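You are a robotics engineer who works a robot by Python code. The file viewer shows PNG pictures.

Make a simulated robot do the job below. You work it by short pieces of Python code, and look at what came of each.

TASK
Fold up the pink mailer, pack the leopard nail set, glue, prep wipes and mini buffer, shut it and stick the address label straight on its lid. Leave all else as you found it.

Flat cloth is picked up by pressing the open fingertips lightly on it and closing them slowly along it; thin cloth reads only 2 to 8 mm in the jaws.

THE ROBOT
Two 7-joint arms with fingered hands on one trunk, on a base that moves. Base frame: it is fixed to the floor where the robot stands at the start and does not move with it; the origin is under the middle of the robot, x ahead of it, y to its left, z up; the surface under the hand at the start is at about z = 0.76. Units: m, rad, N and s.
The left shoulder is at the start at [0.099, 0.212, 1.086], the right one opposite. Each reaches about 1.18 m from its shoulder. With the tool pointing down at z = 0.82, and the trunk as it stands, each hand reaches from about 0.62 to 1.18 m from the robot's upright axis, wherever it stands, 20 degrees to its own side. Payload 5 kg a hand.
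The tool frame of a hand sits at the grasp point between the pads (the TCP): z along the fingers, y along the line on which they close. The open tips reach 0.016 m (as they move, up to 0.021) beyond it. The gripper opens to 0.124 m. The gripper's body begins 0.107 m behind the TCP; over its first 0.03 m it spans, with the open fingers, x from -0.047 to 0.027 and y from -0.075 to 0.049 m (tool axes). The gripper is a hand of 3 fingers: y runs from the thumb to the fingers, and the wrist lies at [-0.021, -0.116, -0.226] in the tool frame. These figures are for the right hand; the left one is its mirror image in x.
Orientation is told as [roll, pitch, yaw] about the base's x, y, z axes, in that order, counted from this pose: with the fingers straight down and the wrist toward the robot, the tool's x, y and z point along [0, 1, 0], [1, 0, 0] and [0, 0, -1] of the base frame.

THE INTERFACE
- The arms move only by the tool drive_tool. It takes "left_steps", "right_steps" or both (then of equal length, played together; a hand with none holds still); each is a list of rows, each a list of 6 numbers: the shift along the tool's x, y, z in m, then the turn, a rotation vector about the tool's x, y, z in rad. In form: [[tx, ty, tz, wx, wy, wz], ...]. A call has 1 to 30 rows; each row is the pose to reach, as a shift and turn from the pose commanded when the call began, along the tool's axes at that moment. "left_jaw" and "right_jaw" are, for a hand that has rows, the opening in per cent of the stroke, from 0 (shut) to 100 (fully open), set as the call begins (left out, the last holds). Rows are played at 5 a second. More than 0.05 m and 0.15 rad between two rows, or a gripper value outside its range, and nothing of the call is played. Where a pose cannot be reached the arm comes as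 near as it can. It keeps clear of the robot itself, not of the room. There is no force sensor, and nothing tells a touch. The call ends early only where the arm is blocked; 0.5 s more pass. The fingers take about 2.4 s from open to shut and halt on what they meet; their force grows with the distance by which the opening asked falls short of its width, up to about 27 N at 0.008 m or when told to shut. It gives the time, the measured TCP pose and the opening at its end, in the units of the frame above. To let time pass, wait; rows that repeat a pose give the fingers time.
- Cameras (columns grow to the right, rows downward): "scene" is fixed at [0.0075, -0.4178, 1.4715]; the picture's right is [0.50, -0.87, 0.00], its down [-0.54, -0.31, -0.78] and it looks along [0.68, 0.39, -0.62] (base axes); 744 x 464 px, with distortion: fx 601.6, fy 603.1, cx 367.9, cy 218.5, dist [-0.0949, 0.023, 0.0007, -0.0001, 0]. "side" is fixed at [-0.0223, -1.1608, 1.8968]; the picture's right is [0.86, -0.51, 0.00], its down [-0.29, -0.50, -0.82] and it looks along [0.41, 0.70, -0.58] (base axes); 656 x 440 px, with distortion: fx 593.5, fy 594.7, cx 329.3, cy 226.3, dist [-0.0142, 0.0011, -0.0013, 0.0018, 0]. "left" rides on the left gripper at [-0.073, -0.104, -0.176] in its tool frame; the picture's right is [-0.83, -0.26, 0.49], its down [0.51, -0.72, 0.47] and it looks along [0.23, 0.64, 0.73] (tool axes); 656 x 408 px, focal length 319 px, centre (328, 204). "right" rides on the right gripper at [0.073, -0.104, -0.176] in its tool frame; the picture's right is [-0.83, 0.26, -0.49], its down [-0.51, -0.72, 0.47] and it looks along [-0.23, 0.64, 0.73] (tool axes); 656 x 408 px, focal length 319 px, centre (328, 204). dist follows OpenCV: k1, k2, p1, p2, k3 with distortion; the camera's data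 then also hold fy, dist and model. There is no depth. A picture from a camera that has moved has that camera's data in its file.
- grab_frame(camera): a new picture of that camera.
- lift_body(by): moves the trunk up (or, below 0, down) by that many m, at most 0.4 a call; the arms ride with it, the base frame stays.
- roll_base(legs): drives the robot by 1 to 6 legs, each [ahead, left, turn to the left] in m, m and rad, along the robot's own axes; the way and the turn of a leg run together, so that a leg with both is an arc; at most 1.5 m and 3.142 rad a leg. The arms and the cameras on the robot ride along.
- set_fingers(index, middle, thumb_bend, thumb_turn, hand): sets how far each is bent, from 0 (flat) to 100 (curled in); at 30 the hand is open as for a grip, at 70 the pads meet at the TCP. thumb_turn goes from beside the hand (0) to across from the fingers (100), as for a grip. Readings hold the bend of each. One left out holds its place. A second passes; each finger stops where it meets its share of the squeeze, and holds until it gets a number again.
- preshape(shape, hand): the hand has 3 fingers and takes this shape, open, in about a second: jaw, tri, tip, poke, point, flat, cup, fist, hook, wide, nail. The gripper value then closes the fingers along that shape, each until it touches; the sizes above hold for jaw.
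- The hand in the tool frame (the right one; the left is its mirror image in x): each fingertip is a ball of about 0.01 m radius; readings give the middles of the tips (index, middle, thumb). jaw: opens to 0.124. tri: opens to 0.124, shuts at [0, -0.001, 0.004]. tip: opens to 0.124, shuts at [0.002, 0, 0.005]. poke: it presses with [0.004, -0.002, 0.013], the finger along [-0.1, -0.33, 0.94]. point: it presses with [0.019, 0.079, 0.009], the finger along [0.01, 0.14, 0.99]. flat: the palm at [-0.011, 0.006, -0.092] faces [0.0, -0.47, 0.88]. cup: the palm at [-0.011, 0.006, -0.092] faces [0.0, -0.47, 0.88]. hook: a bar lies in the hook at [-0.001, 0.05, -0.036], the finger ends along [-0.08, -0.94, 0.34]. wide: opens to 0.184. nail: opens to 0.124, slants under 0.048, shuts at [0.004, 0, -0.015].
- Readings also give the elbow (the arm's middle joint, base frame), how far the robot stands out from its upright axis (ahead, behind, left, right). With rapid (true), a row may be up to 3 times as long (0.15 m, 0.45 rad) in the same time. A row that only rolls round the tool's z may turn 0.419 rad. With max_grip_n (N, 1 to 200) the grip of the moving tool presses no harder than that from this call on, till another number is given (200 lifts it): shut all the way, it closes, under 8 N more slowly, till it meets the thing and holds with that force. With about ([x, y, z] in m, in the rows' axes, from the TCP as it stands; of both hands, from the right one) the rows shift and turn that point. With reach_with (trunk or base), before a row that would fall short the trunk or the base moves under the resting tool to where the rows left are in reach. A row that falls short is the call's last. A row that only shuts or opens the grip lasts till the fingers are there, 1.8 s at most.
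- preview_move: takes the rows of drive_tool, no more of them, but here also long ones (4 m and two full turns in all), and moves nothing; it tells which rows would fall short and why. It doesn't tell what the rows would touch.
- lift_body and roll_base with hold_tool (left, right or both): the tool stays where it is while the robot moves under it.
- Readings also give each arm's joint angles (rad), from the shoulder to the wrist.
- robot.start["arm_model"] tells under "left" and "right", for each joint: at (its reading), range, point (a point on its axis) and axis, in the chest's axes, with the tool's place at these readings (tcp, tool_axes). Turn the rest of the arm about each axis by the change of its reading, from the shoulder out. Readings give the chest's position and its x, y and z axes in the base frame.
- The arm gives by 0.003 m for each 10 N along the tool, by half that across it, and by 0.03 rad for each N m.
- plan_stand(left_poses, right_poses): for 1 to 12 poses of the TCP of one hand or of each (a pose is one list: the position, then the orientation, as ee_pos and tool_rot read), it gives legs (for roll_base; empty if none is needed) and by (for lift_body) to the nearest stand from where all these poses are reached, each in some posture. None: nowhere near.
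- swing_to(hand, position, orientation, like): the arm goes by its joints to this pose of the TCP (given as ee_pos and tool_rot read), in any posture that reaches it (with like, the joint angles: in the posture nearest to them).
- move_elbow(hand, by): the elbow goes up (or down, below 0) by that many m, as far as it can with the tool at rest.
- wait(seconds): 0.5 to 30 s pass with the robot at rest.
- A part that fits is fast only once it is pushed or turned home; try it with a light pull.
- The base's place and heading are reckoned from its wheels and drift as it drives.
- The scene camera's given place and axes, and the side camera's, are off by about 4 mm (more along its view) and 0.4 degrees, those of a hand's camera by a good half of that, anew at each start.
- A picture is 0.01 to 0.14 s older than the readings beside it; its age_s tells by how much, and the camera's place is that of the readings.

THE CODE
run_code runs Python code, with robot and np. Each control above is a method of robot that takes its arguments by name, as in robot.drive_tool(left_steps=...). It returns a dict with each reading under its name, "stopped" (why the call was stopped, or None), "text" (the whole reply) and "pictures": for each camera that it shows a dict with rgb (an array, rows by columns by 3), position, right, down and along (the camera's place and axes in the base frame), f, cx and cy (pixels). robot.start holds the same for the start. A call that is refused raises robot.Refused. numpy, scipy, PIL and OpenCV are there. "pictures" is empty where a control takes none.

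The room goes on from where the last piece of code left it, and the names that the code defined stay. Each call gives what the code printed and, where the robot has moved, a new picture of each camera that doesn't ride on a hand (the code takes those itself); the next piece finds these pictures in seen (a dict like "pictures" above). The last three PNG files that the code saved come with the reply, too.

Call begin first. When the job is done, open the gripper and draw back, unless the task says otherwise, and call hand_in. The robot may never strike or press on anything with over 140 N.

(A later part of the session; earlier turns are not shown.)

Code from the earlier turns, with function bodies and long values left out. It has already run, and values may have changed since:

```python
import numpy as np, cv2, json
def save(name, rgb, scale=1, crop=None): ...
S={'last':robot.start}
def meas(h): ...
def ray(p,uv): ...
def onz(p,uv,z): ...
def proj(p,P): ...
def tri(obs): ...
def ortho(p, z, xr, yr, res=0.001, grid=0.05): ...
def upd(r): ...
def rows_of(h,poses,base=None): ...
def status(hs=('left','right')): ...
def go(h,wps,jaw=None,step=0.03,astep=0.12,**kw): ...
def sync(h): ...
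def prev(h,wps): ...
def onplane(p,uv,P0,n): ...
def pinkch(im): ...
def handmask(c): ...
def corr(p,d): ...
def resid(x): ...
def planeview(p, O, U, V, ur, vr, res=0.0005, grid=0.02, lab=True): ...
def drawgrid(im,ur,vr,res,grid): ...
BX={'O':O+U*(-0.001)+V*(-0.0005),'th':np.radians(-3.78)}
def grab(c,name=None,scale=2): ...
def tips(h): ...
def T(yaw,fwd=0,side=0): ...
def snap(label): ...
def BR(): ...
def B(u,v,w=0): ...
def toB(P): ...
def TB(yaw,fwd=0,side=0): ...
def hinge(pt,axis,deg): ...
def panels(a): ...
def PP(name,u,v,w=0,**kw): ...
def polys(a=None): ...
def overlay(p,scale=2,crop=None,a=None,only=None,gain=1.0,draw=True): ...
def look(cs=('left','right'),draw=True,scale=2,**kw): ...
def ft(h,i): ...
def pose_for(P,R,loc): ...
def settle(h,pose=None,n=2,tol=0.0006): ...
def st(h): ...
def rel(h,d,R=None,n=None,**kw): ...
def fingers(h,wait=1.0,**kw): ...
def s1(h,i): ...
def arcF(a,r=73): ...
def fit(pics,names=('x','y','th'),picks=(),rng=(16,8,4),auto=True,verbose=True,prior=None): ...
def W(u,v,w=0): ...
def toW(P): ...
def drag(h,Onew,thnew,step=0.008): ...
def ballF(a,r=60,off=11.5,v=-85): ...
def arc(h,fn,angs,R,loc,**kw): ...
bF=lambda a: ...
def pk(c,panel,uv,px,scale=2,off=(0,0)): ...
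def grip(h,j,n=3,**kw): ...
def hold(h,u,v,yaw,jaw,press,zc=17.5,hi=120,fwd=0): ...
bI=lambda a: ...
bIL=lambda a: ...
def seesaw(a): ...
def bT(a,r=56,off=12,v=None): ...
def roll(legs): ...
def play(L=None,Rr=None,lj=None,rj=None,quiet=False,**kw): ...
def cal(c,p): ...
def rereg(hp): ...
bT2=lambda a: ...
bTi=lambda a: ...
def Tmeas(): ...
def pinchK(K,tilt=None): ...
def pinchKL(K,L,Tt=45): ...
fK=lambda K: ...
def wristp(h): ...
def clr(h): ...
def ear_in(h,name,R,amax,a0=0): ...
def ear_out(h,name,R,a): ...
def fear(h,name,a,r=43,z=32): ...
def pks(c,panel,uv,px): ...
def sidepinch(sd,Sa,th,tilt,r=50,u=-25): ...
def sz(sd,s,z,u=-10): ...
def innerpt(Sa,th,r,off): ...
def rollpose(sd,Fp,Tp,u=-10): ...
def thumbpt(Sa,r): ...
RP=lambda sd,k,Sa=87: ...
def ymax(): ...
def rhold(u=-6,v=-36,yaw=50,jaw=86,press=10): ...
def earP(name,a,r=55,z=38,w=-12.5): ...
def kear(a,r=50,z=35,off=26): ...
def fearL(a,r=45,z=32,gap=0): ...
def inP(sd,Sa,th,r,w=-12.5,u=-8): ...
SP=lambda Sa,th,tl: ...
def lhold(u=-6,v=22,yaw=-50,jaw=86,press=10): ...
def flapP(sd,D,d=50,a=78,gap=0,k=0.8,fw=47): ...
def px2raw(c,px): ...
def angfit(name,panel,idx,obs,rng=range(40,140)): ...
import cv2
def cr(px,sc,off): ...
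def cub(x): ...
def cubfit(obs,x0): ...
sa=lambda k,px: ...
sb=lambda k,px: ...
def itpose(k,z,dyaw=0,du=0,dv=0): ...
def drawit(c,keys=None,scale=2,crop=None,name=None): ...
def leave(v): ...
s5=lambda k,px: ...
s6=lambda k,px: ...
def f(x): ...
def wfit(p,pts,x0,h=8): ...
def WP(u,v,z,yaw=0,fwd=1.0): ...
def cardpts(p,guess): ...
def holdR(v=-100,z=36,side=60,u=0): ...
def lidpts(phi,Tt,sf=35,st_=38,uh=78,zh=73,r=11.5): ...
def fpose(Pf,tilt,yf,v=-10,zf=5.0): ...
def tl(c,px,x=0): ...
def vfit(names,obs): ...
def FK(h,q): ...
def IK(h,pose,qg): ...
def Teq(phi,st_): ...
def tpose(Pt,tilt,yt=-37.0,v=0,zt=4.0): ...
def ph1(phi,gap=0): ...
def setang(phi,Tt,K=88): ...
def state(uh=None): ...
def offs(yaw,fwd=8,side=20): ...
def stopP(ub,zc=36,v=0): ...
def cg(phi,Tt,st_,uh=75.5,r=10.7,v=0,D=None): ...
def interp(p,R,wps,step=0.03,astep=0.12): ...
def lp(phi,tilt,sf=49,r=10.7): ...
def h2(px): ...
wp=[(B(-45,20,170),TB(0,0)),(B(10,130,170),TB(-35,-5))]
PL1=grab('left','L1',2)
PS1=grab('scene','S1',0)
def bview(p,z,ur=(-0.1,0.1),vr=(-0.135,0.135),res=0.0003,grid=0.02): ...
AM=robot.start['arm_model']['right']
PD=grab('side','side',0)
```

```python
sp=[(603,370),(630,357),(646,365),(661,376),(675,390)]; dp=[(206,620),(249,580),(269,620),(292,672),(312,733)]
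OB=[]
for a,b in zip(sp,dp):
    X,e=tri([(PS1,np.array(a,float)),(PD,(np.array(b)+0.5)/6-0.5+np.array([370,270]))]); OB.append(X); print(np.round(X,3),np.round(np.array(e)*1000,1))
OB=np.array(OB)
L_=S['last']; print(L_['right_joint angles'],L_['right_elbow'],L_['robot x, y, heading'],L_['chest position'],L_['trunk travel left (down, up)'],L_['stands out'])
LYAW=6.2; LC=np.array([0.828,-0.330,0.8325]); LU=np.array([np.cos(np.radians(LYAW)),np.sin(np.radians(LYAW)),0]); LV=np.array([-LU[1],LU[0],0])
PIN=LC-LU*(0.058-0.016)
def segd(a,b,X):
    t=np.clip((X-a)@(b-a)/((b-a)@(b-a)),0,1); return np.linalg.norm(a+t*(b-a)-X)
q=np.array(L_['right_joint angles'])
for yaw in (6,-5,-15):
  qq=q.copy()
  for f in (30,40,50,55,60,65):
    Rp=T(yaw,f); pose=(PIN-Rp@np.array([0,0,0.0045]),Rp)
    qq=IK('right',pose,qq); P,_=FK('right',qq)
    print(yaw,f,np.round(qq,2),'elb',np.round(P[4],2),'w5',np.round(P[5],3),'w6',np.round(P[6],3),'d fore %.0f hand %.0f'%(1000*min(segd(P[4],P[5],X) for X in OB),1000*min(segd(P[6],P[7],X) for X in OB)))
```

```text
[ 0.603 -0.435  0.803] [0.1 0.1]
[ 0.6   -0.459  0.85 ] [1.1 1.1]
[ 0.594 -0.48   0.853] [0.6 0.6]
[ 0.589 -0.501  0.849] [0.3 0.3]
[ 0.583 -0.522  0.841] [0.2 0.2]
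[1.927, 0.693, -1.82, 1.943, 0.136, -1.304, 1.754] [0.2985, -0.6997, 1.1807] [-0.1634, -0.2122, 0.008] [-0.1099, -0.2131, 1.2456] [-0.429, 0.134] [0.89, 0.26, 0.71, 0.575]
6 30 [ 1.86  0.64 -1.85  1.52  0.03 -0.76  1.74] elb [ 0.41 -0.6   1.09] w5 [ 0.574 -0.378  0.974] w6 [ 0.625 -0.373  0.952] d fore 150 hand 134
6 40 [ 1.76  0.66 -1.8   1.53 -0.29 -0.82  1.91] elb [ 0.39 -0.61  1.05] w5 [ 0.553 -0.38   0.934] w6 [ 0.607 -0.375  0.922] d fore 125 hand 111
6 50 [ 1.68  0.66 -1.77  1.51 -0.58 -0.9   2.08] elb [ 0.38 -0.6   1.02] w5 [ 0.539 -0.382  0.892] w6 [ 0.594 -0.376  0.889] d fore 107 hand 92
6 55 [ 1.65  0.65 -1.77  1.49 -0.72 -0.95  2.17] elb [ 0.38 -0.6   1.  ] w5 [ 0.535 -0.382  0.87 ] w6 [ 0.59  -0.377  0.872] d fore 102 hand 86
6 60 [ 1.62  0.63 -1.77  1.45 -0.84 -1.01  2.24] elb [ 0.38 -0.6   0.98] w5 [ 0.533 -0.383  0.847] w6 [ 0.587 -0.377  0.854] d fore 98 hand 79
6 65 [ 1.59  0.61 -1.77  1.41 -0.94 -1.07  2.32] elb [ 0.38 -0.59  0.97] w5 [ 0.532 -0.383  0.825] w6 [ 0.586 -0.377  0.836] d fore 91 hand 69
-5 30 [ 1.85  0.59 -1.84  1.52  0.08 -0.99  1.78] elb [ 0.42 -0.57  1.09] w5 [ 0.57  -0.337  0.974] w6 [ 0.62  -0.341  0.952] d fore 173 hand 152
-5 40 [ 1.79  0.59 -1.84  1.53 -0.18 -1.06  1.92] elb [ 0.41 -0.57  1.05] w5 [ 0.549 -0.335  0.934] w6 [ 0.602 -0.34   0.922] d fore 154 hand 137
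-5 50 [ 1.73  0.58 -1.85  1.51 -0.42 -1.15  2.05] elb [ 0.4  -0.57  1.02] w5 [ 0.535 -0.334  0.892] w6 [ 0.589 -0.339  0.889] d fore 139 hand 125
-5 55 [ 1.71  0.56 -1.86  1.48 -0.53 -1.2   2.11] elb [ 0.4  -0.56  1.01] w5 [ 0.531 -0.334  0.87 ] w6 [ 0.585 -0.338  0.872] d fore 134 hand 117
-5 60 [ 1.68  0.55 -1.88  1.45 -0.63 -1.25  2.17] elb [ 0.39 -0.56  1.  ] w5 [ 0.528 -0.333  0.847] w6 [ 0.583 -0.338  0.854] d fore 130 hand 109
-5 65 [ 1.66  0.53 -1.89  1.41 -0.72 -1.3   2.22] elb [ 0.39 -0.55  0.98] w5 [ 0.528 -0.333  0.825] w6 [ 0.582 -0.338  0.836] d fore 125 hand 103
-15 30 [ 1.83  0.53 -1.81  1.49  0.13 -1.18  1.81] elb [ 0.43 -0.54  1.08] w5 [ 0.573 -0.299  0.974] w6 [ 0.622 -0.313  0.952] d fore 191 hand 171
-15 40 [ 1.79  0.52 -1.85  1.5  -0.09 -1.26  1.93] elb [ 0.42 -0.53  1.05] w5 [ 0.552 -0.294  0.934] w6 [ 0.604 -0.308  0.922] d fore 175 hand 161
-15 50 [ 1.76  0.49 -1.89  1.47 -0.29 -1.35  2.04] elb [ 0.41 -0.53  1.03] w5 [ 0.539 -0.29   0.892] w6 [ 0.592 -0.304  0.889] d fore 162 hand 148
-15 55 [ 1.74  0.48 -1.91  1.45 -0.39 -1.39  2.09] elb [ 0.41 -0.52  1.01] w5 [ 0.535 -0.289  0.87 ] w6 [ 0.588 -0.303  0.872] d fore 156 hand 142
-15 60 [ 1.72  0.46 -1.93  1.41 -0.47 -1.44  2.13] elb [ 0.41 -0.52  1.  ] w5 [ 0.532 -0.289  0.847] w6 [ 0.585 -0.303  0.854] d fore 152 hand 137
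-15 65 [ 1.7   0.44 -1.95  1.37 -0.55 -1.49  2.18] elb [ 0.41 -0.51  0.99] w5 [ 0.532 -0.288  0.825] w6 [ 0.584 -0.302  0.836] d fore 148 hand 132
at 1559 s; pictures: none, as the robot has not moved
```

```python
RP=T(0,58)
def pinP(du=0,dz=0,dv=0,R=None):
    R=RP if R is None else R
    return (PIN+LU*du/1000+LV*dv/1000+np.array([0,0,dz/1000])-R@np.array([-0.002,0,0.0045]),R)
wp=[(np.array([0.69,-0.32,0.90]),T(-2,48)),pinP(-50,25),pinP(-45,0)]
print(prev('right',wp))
go('right',wp[:2],jaw=30,step=0.025,astep=0.1)
print(S['last']['right_elbow'])
look(('right',),draw=False)
```

```text
every row is in reach
right fingertips at the last pose, as now bent (base frame): [[0.77, -0.33, 0.876], [0.769, -0.354, 0.876], [0.712, -0.337, 0.786]]
right pos [ 0.7302 -0.3377  0.857 ] rpy [  0.3 -58.   -0.6] err mm [-2.5  0.2 -2.9] ang [ 0.2  0.  -0.4] gap 0.0364 q [1.731, 0.663, -1.913, 1.66, -0.63, -1.239, 2.138]
[0.2823, -0.6882, 1.0959]
at 1561 s; pictures: scene, side, v_right.png
```

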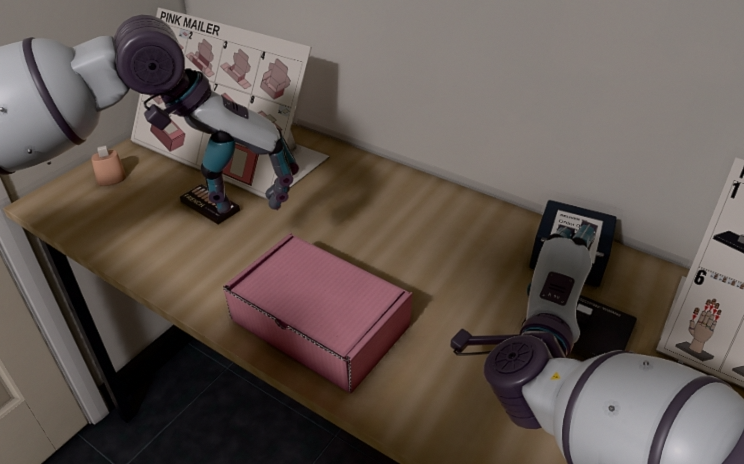

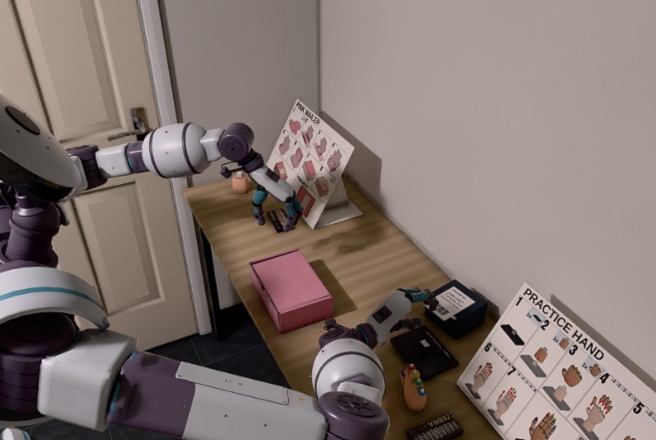

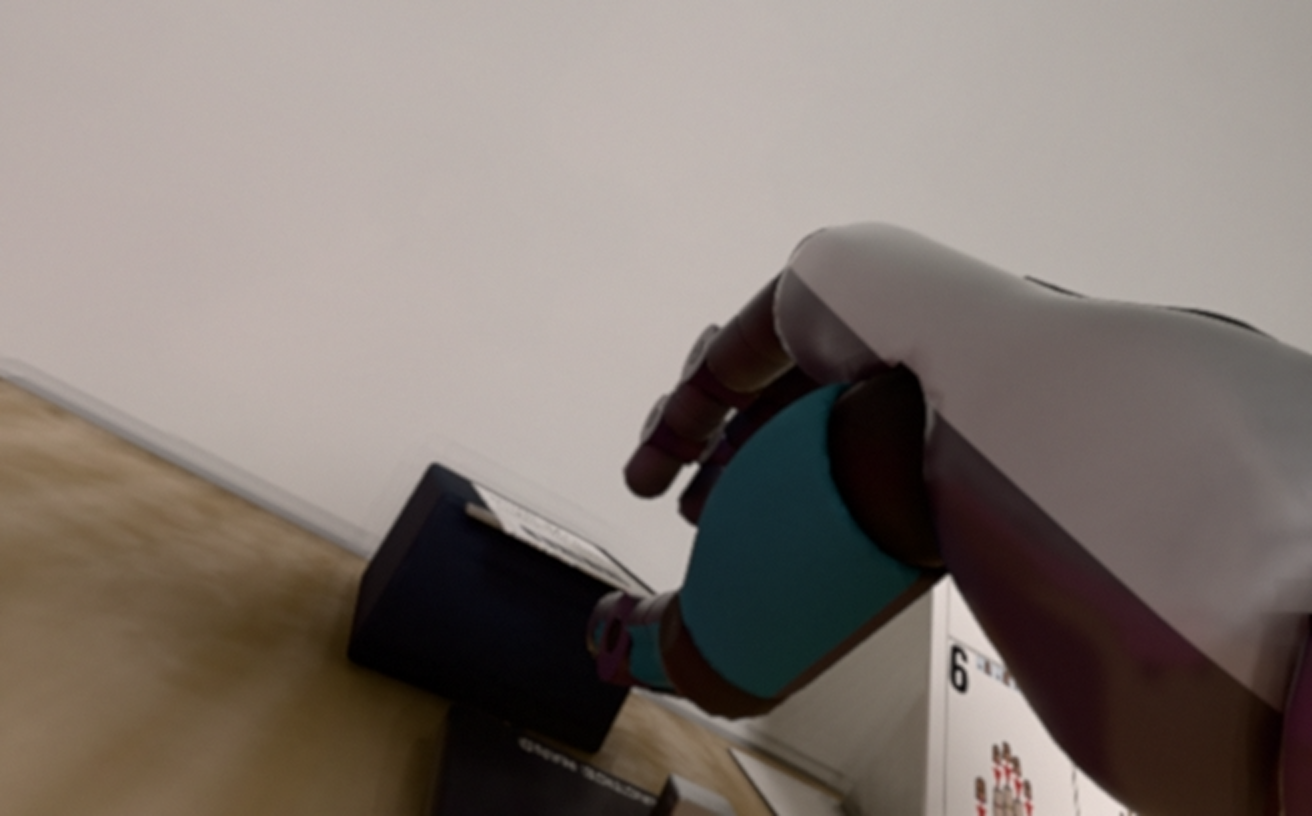

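```python
go('right',pinP(-30,0),step=0.012); settle('right',pinP(-30,0))
def labcorners(C=None,U=None,V=None):
    C=LC if C is None else C; U=LU if U is None else U; V=LV if V is None else V
    return np.array([C+a*0.058*U+b*0.0385*V for a,b in ((1,1),(1,-1),(-1,-1),(-1,1))])
def show(c,polysl=(),pts=(),scale=3,crop=None,name=None,gain=1.0):
    p=grab(c,c,0); im=np.clip(p['rgb'].astype(float)*gain,0,255).astype(np.uint8)
    x0,y0,x1,y1=crop or (0,0,im.shape[1],im.shape[0])
    im=cv2.resize(im[y0:y1,x0:x1],None,fx=scale,fy=scale,interpolation=cv2.INTER_CUBIC)
    f=lambda P:np.round((proj(p,P)-[x0,y0]+0.5)*scale-0.5).astype(np.int32)
    for P in polysl: cv2.polylines(im,[f(P)],True,(0,255,0),1)
    for P in pts: cv2.drawMarker(im,tuple(int(a) for a in f(P)[0]),(255,255,0),cv2.MARKER_CROSS,9,1)
    save((name or 'v_'+c)+'.png',im,1); return p
print(np.round(meas('right')[0],4),S['last']['right_fingertips'])
show('right',[labcorners()],[PIN]+list(np.array(S['last']['right_fingertips'])),4,(160,160,420,380),gain=1.4)
show('side',[],[],6,(350,260,500,400),gain=1.3);
```

```text
right pos [ 0.7513 -0.3348  0.8327] rpy [  0.3 -58.   -0.7] err mm [-1.3  1.  -2.2] ang [ 0.2  0.  -0.4] gap 0.0371 q [1.71, 0.616, -1.916, 1.557, -0.646, -1.208, 2.185]
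[ 0.7542 -0.3359  0.8358] [[0.009, 0.0288, 0.0055], [-0.0152, 0.0291, 0.0044], [0.0002, -0.029, 0.0026]]
at 1564 s; pictures: scene, side, v_right.png, v_side.png
```

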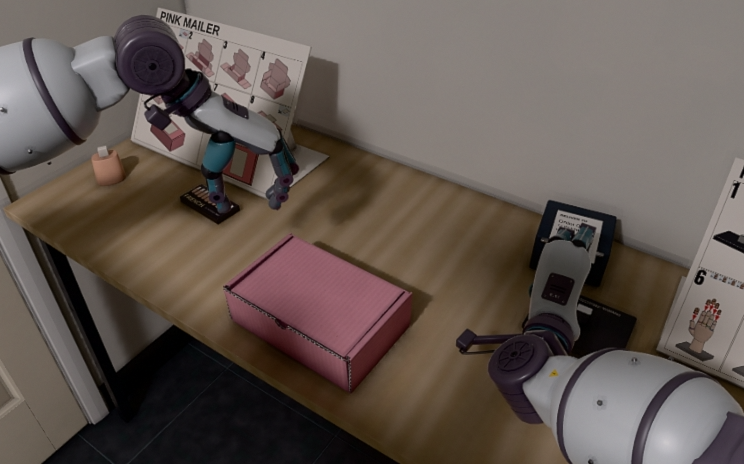

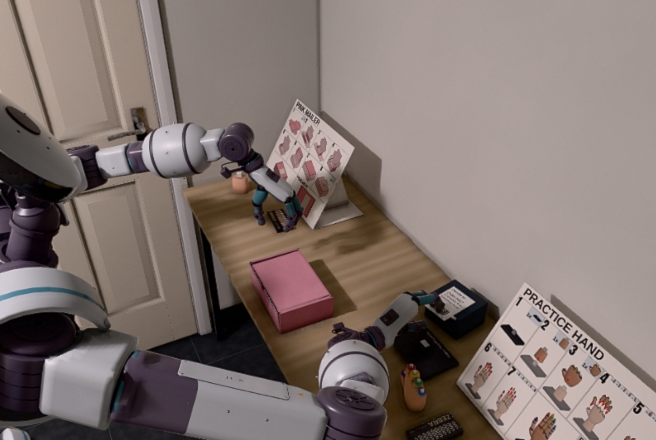

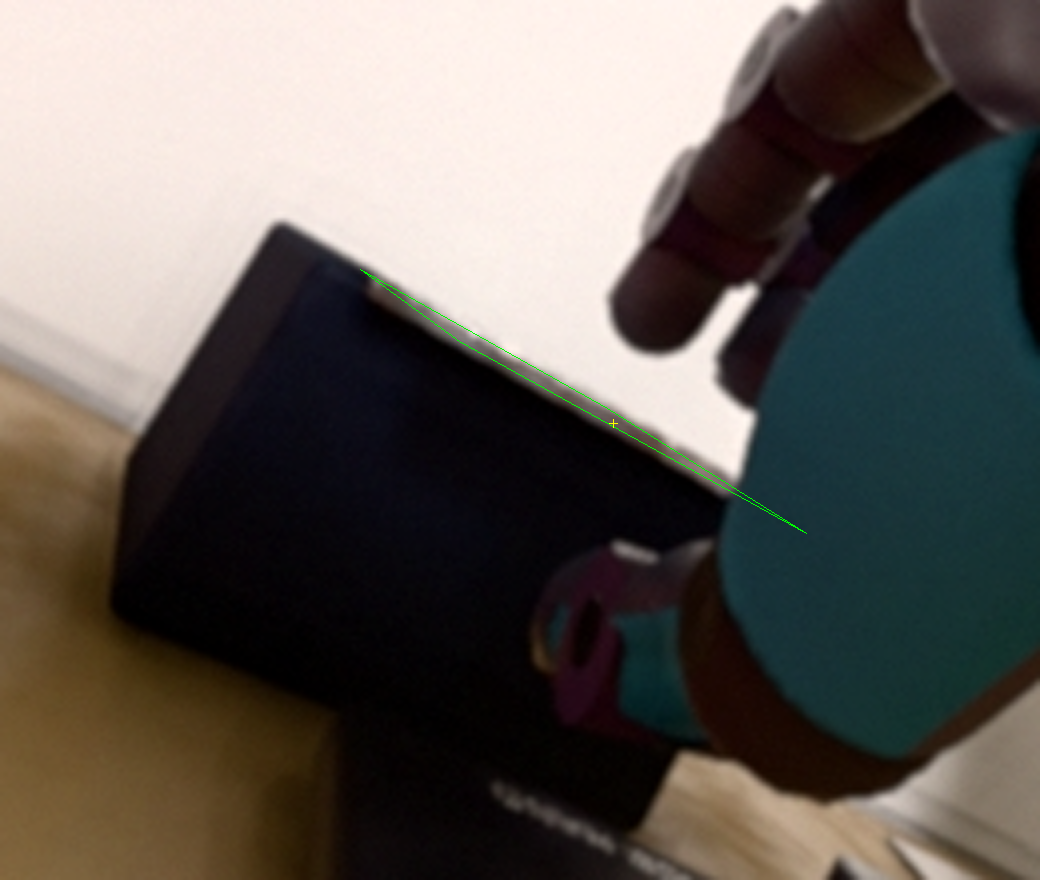

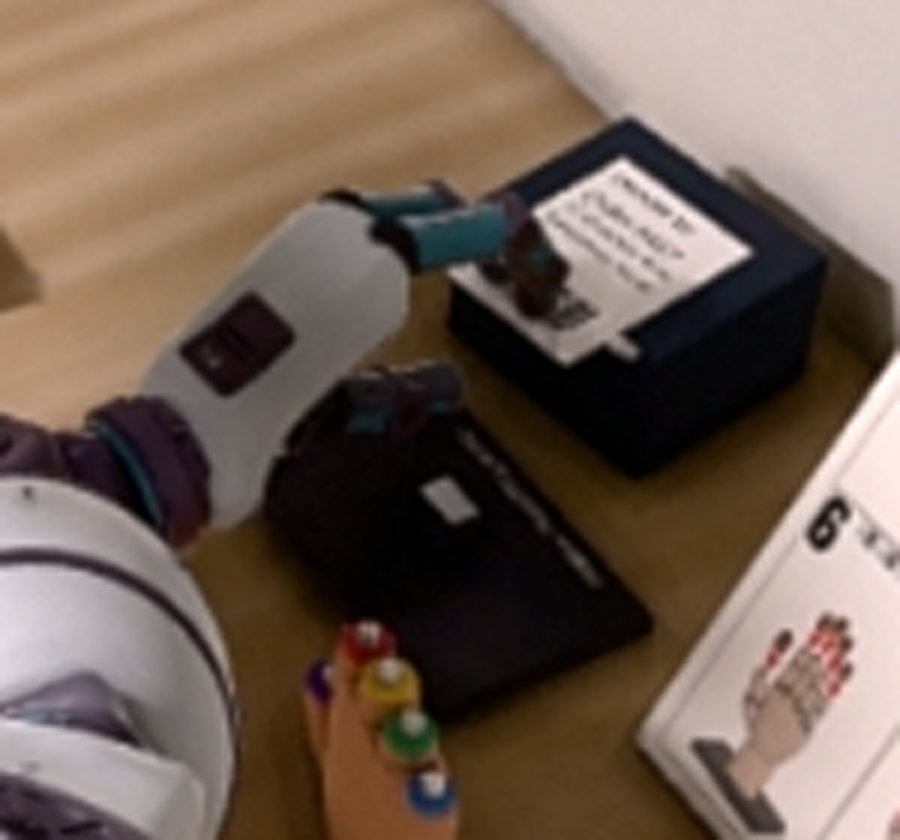

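```python
go('right',pinP(-2,0),step=0.008); settle('right',pinP(-2,0))
grip('right',12)
def tipsW(h):
    p,R=meas(h); return np.array([p+R@np.array(t) for t in S['last'][h+'_fingertips']])
def toL(P): return np.round(np.array([(np.array(P)-(LC-LU*0.058))@e for e in (LU,LV,np.array([0,0,1.]))]).T*1000,1)
print(toL(tipsW('right')),S['last']['right_bend'],S['last']['right_finger_gap'])
show('right',[labcorners()],[PIN]+list(tipsW('right')),5,(200,180,400,340),gain=1.5)
show('side',[],[],8,(380,270,490,360),gain=1.3);
```

```text
right pos [ 0.7812 -0.3327  0.8361] rpy [ -0.4 -58.1   0.6] err mm [0.8 0.1 1.2] ang [-0.2 -0.1  0.2] gap 0.037 q [1.723, 0.583, -1.911, 1.478, -0.644, -1.154, 2.204]
right gap 0.0124 loc [[9.1, 16.7, 4.6], [-14.7, 16.9, 4.8], [0.1, -17.4, 3.5]]
[[ 24.4   9.1  15.9]
 [ 21.9 -14.5  16.1]
 [  4.5   2.3 -12.4]] [65.0, 65.0, 66.0, 100.0] 0.0124
at 1568 s; pictures: scene, side, v_right.png, v_side.png
```

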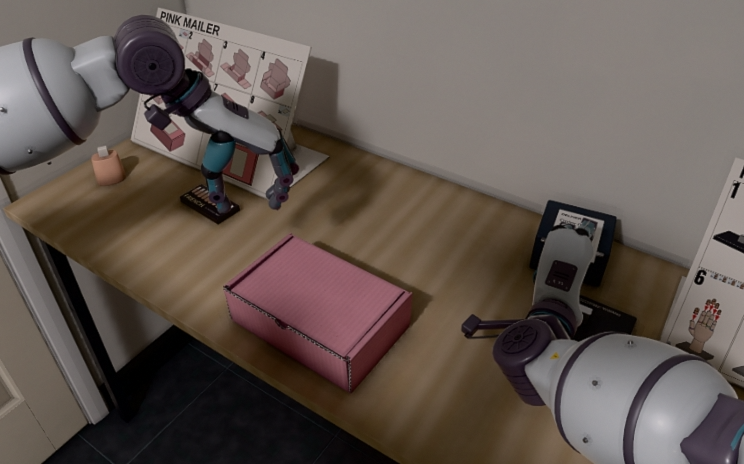

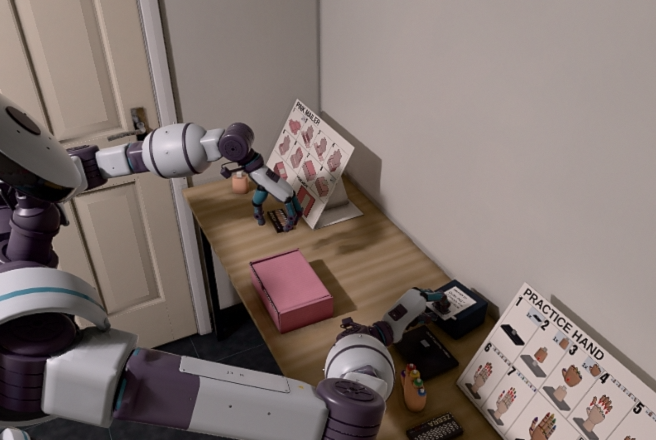

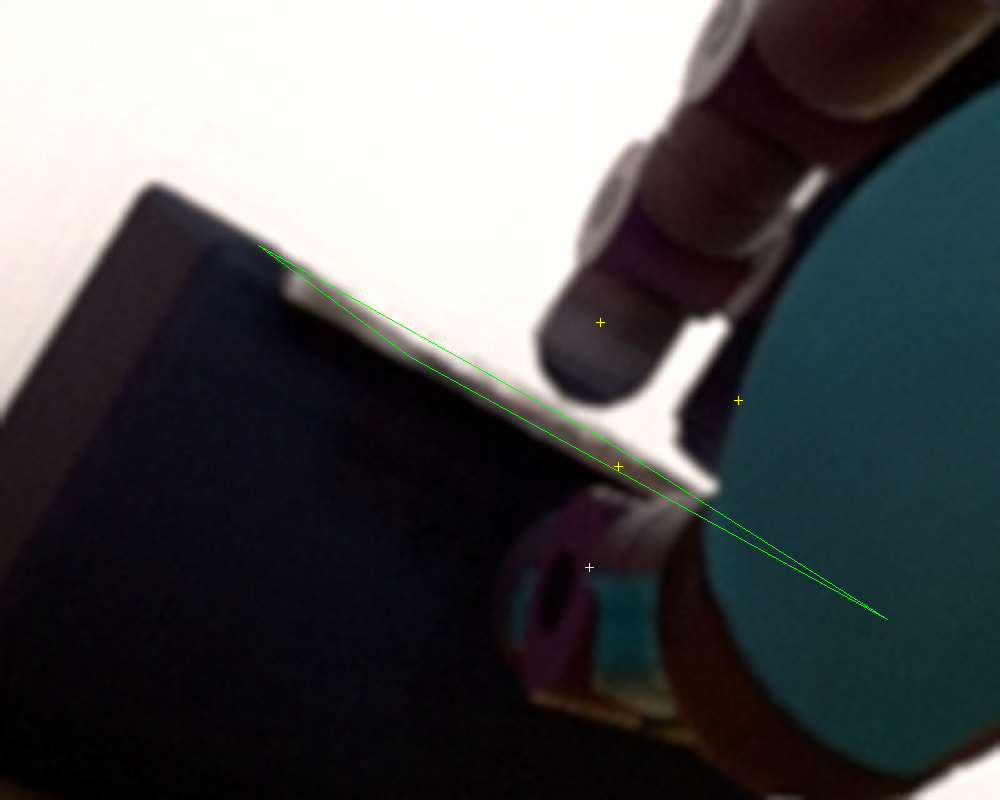

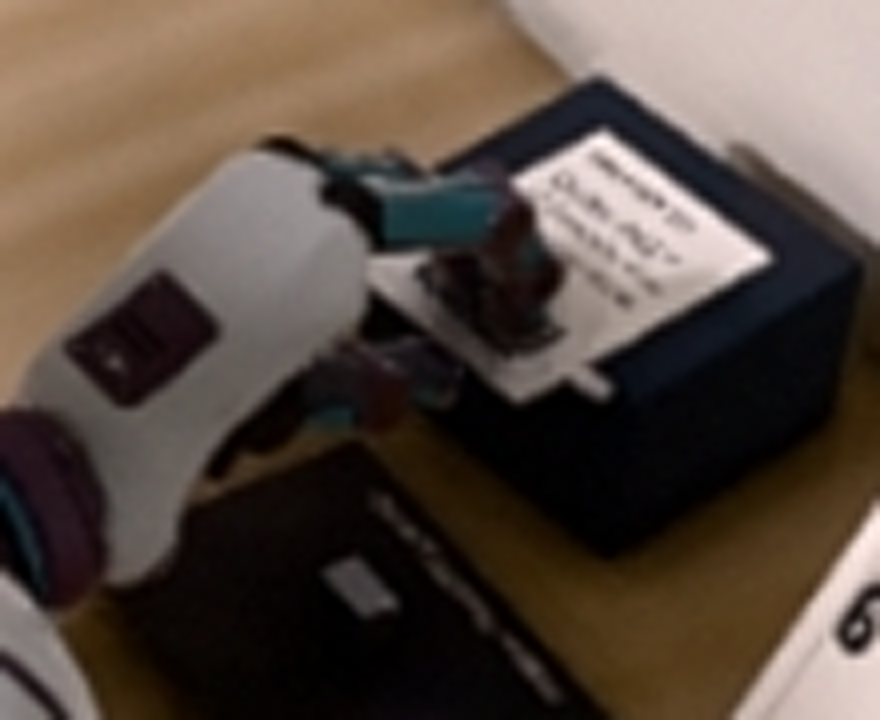

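```python
rel('right',(4,0.8,-1.8),step=0.004)
print(toL(tipsW('right')))
grip('right',0,n=5,max_grip_n=8)
print(toL(tipsW('right')),S['last']['right_bend'],S['last']['right_finger_gap']); st('right')
show('right',[labcorners()],[PIN]+list(tipsW('right')),5,(200,180,400,340),gain=1.3)
show('side',[labcorners()],[],8,(380,270,490,360),gain=1.3);
```

```text
[[ 29.9   9.6  12.8]
 [ 27.4 -14.   13. ]
 [ 10.    2.8 -15.5]]
right gap 0.0047 loc [[9.0, 13.9, 5.4], [-15.2, 13.8, 5.3], [1.4, -8.8, 3.3]]
[[ 29.    9.1  11.3]
 [ 26.  -15.   11.4]
 [ 14.5   3.   -6.9]] [68.0, 67.0, 72.0, 100.0] 0.0047
right tcpB [ 298.4 -274.3   74. ] err [ 1.8 -0.6  1.7] ang [-0.4 -0.4 -0.5] tipsB [[309.4, -264.2, 83.0], [311.4, -288.3, 83.1], [296.5, -273.1, 64.8]] loc [[9.0, 13.9, 5.4], [-15.2, 13.8, 5.3], [1.4, -8.8, 3.3]]
at 1571 s; pictures: scene, side, v_right.png, v_side.png
```

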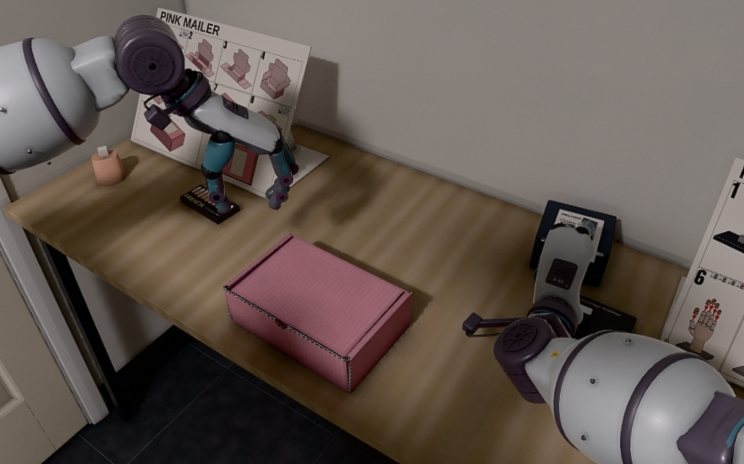

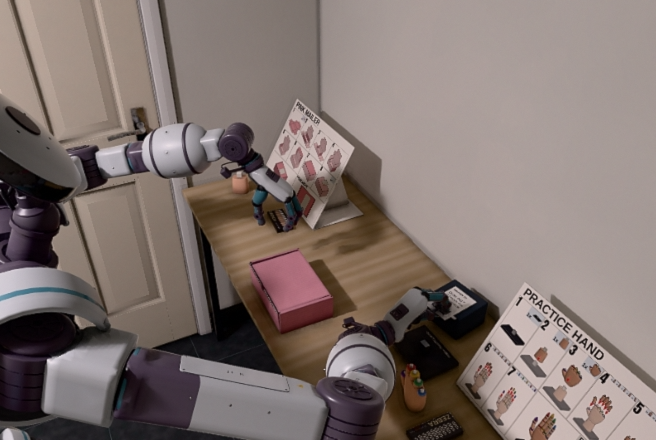

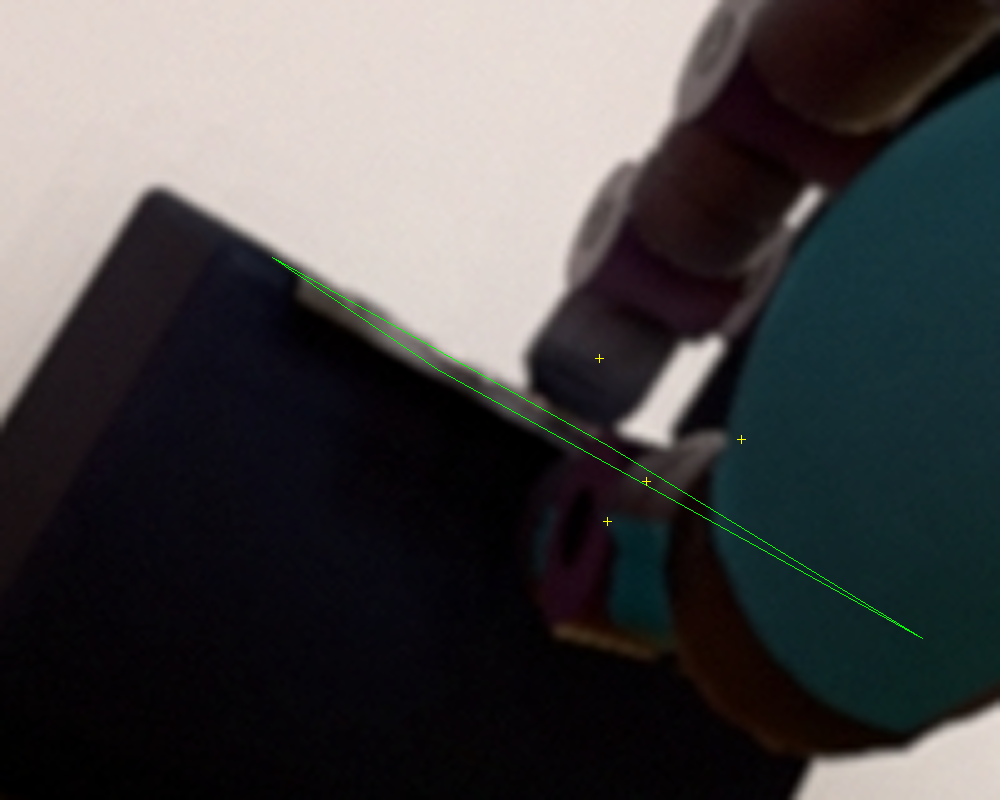

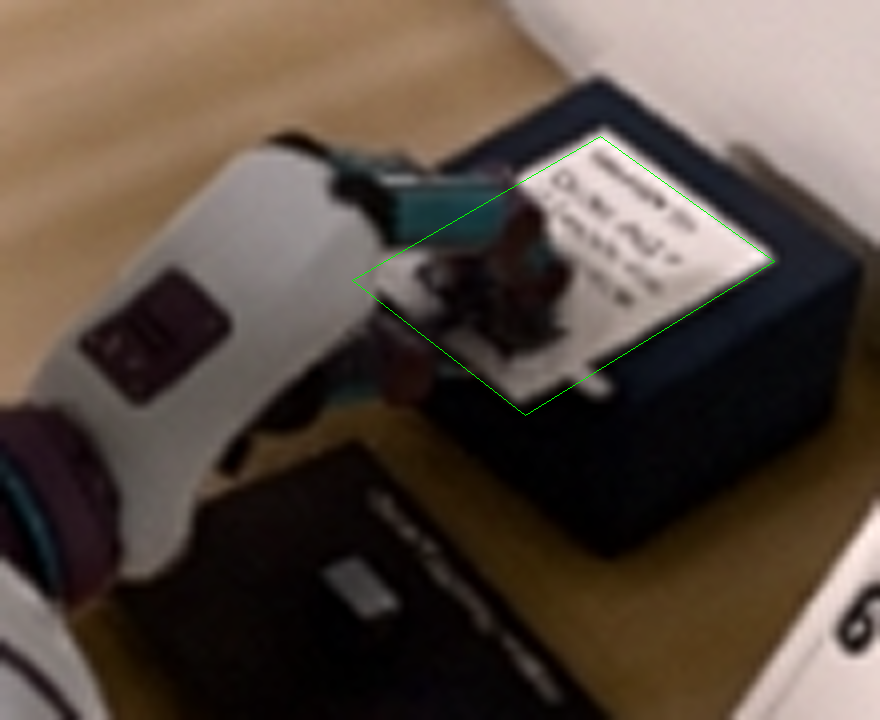

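```python
rel('right',(-1,0,10),step=0.003)
print(toL(tipsW('right')),S['last']['right_bend'],S['last']['right_finger_gap']); st('right')
show('right',[labcorners()],[],5,(200,180,400,340),gain=1.1)
show('side',[labcorners()],[],8,(380,270,490,360),gain=1.3);
show('left',[],[],8,(260,0,420,80),gain=1.2);
```

```text
[[ 26.8   8.3  18.9]
 [ 24.2 -17.   20.1]
 [ 11.8   1.    4. ]] [69.0, 68.0, 72.0, 100.0] 0.0049
right tcpB [ 297.4 -275.7   83.1] err [ 1.8 -2.   0.8] ang [-0.4 -0.3 -0.5] tipsB [[307.4, -265.4, 90.6], [310.1, -290.7, 91.8], [294.2, -275.6, 75.7]] loc [[9.3, 12.1, 5.3], [-16.1, 13.3, 5.1], [0.4, -8.0, 1.2]]
at 1572 s; pictures: scene, side, v_right.png, v_side.png, v_left.png
```

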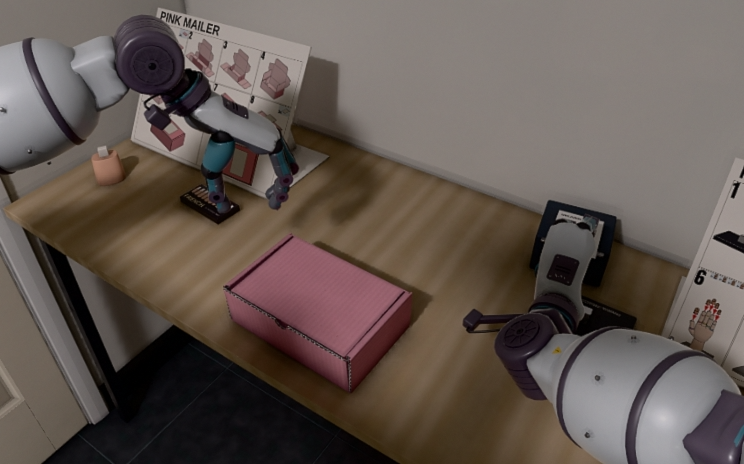

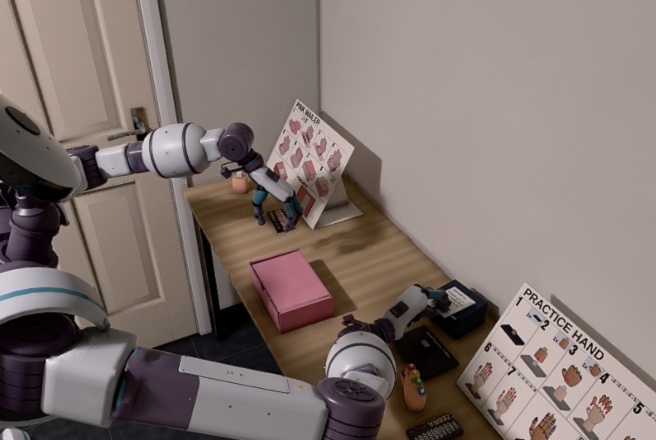

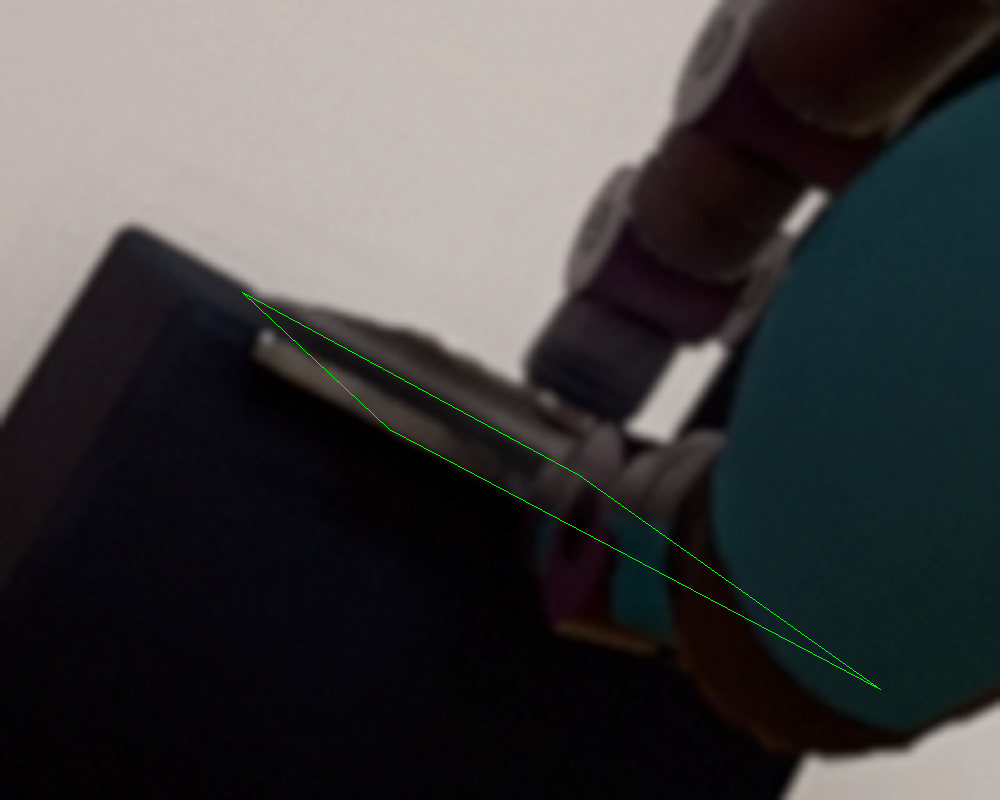

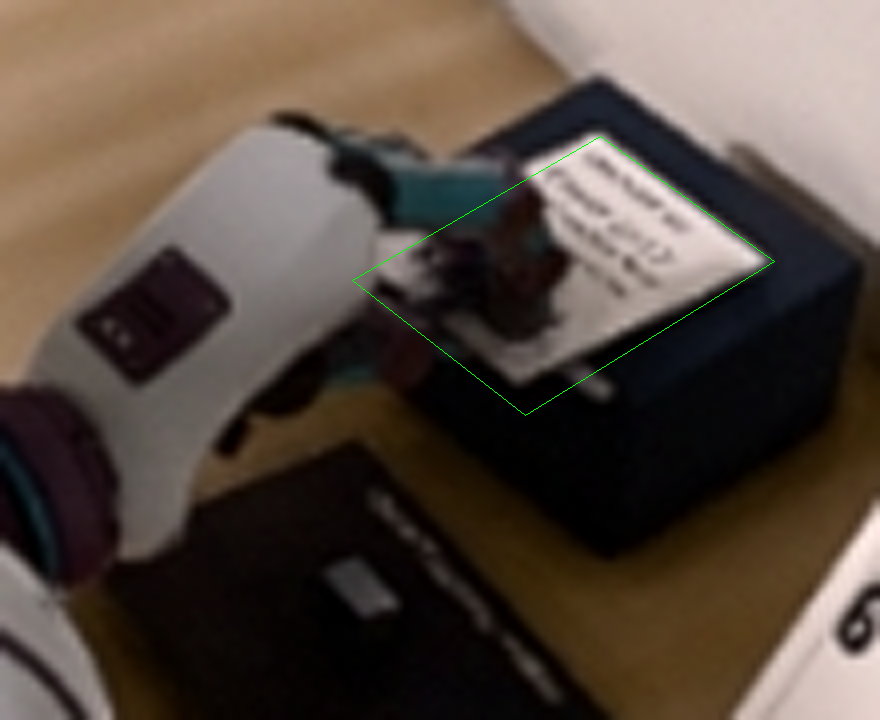

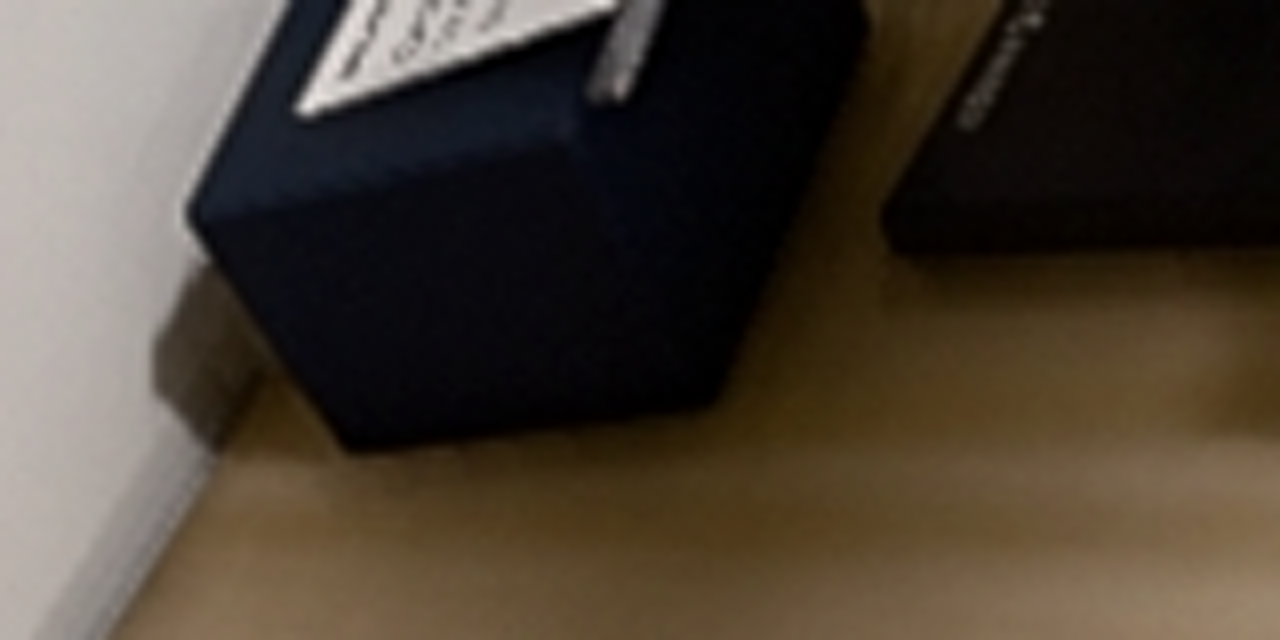

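```python
rel('right',(0,0,20),step=0.004)
print(toL(tipsW('right')),S['last']['right_bend'],S['last']['right_finger_gap']); st('right')
show('right',[labcorners()],[],5,(200,180,400,340),gain=1.1)
show('side',[labcorners()],[],8,(380,260,490,350),gain=1.3);
show('left',[],[],8,(260,0,420,80),gain=1.2);
```

```text
[[ 24.9   8.2  39.7]
 [ 22.5 -14.3  40.2]
 [ 12.1   2.3  25.5]] [70.0, 70.0, 71.0, 100.0] 0.0047
right tcpB [ 297.5 -274.4  104.6] err [ 1.9 -0.7  2.3] ang [-0.4 -0.1 -0.5] tipsB [[305.6, -265.9, 111.4], [307.8, -288.4, 111.9], [294.2, -274.3, 97.2]] loc [[7.7, 10.5, 3.9], [-14.9, 10.9, 3.9], [0.4, -8.0, 1.2]]
at 1573 s; pictures: scene, side, v_right.png, v_side.png, v_left.png
```

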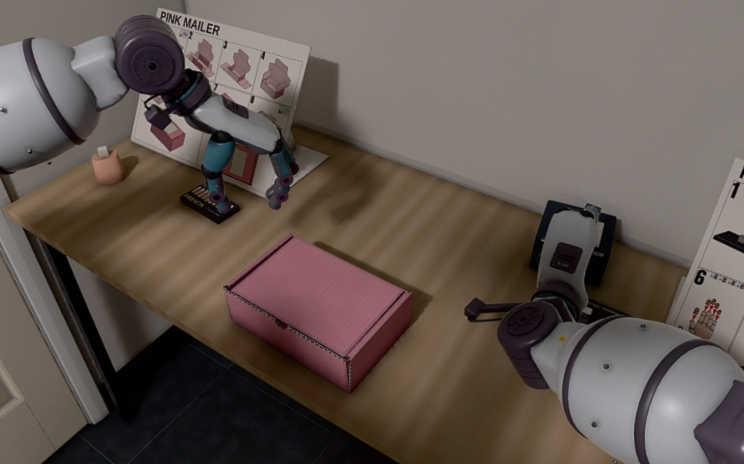

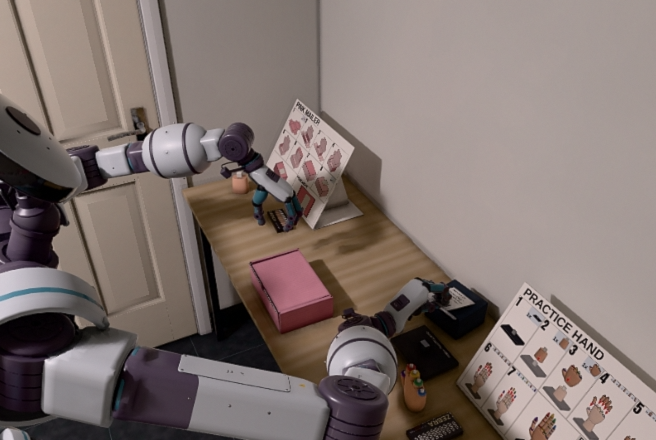

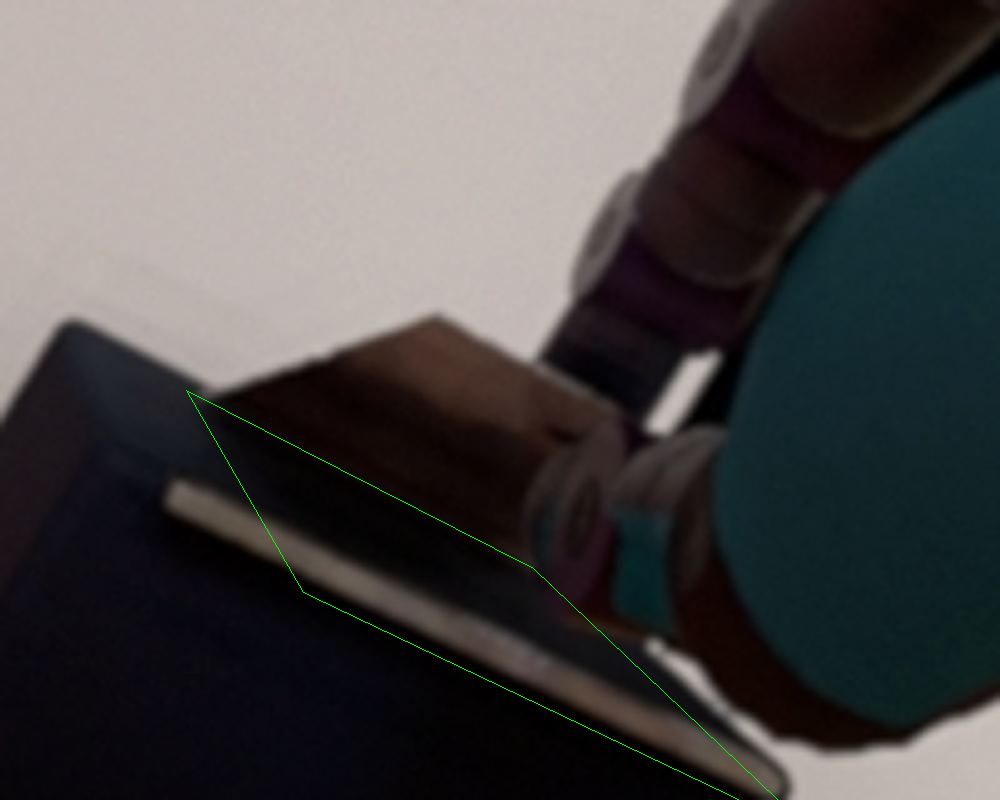

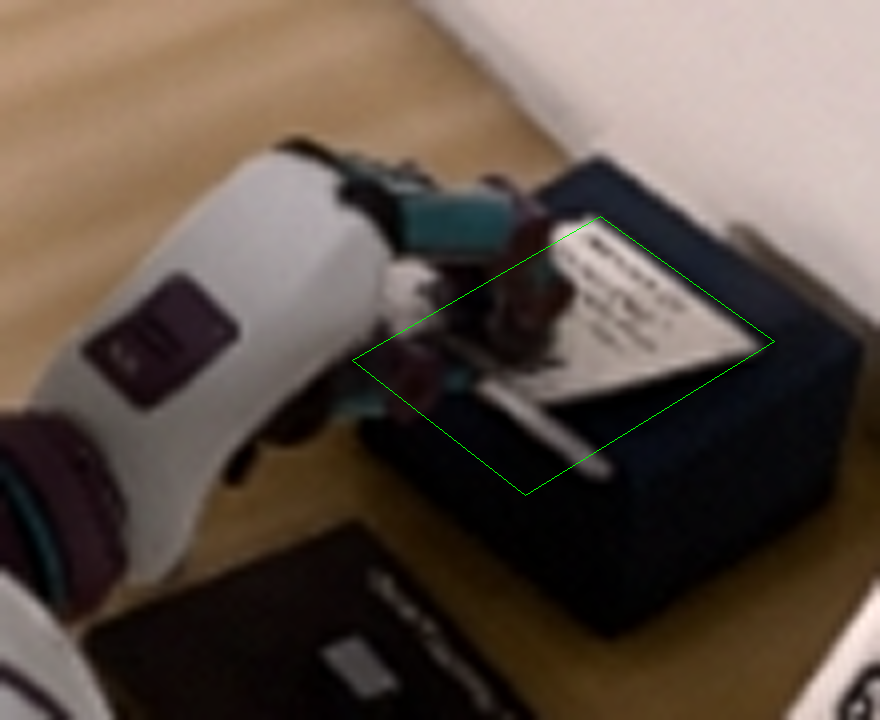

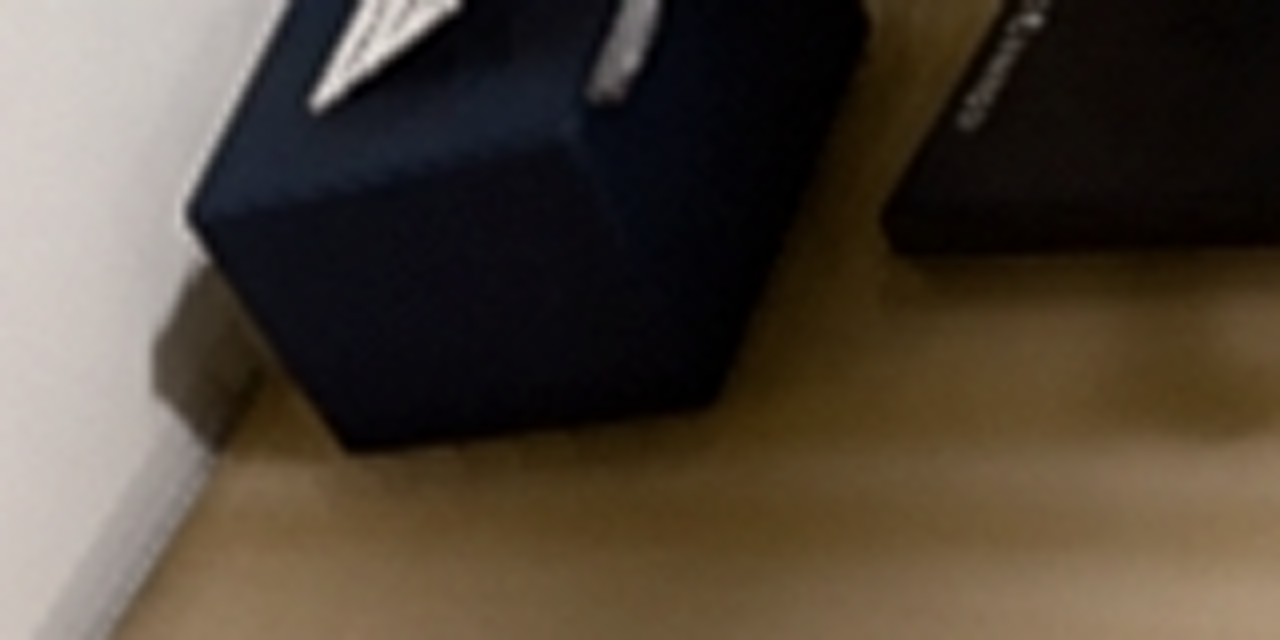

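```python
rel('right',(3,0,30),step=0.005)
print(toL(tipsW('right')),S['last']['right_bend'],S['last']['right_finger_gap']); st('right')
show('right',[labcorners()],[],4,(160,160,420,380),gain=1.2)
show('side',[labcorners()],[],8,(380,250,490,340),gain=1.3);
show('left',[],[],8,(260,0,420,80),gain=1.2);
```

```text
[[ 27.4   9.   67.9]
 [ 25.  -13.4  68.4]
 [ 15.7   2.7  54.7]] [70.0, 70.0, 71.0, 100.0] 0.0042
right tcpB [ 299.7 -273.   132.8] err [1.2 0.6 0.5] ang [-0.3 -0.1 -0.4] tipsB [[307.9, -264.5, 139.6], [310.1, -287.0, 140.1], [297.7, -273.1, 126.4]] loc [[7.7, 10.5, 3.9], [-14.9, 10.9, 3.9], [0.1, -6.5, 1.6]]
at 1575 s; pictures: scene, side, v_right.png, v_side.png, v_left.png
```

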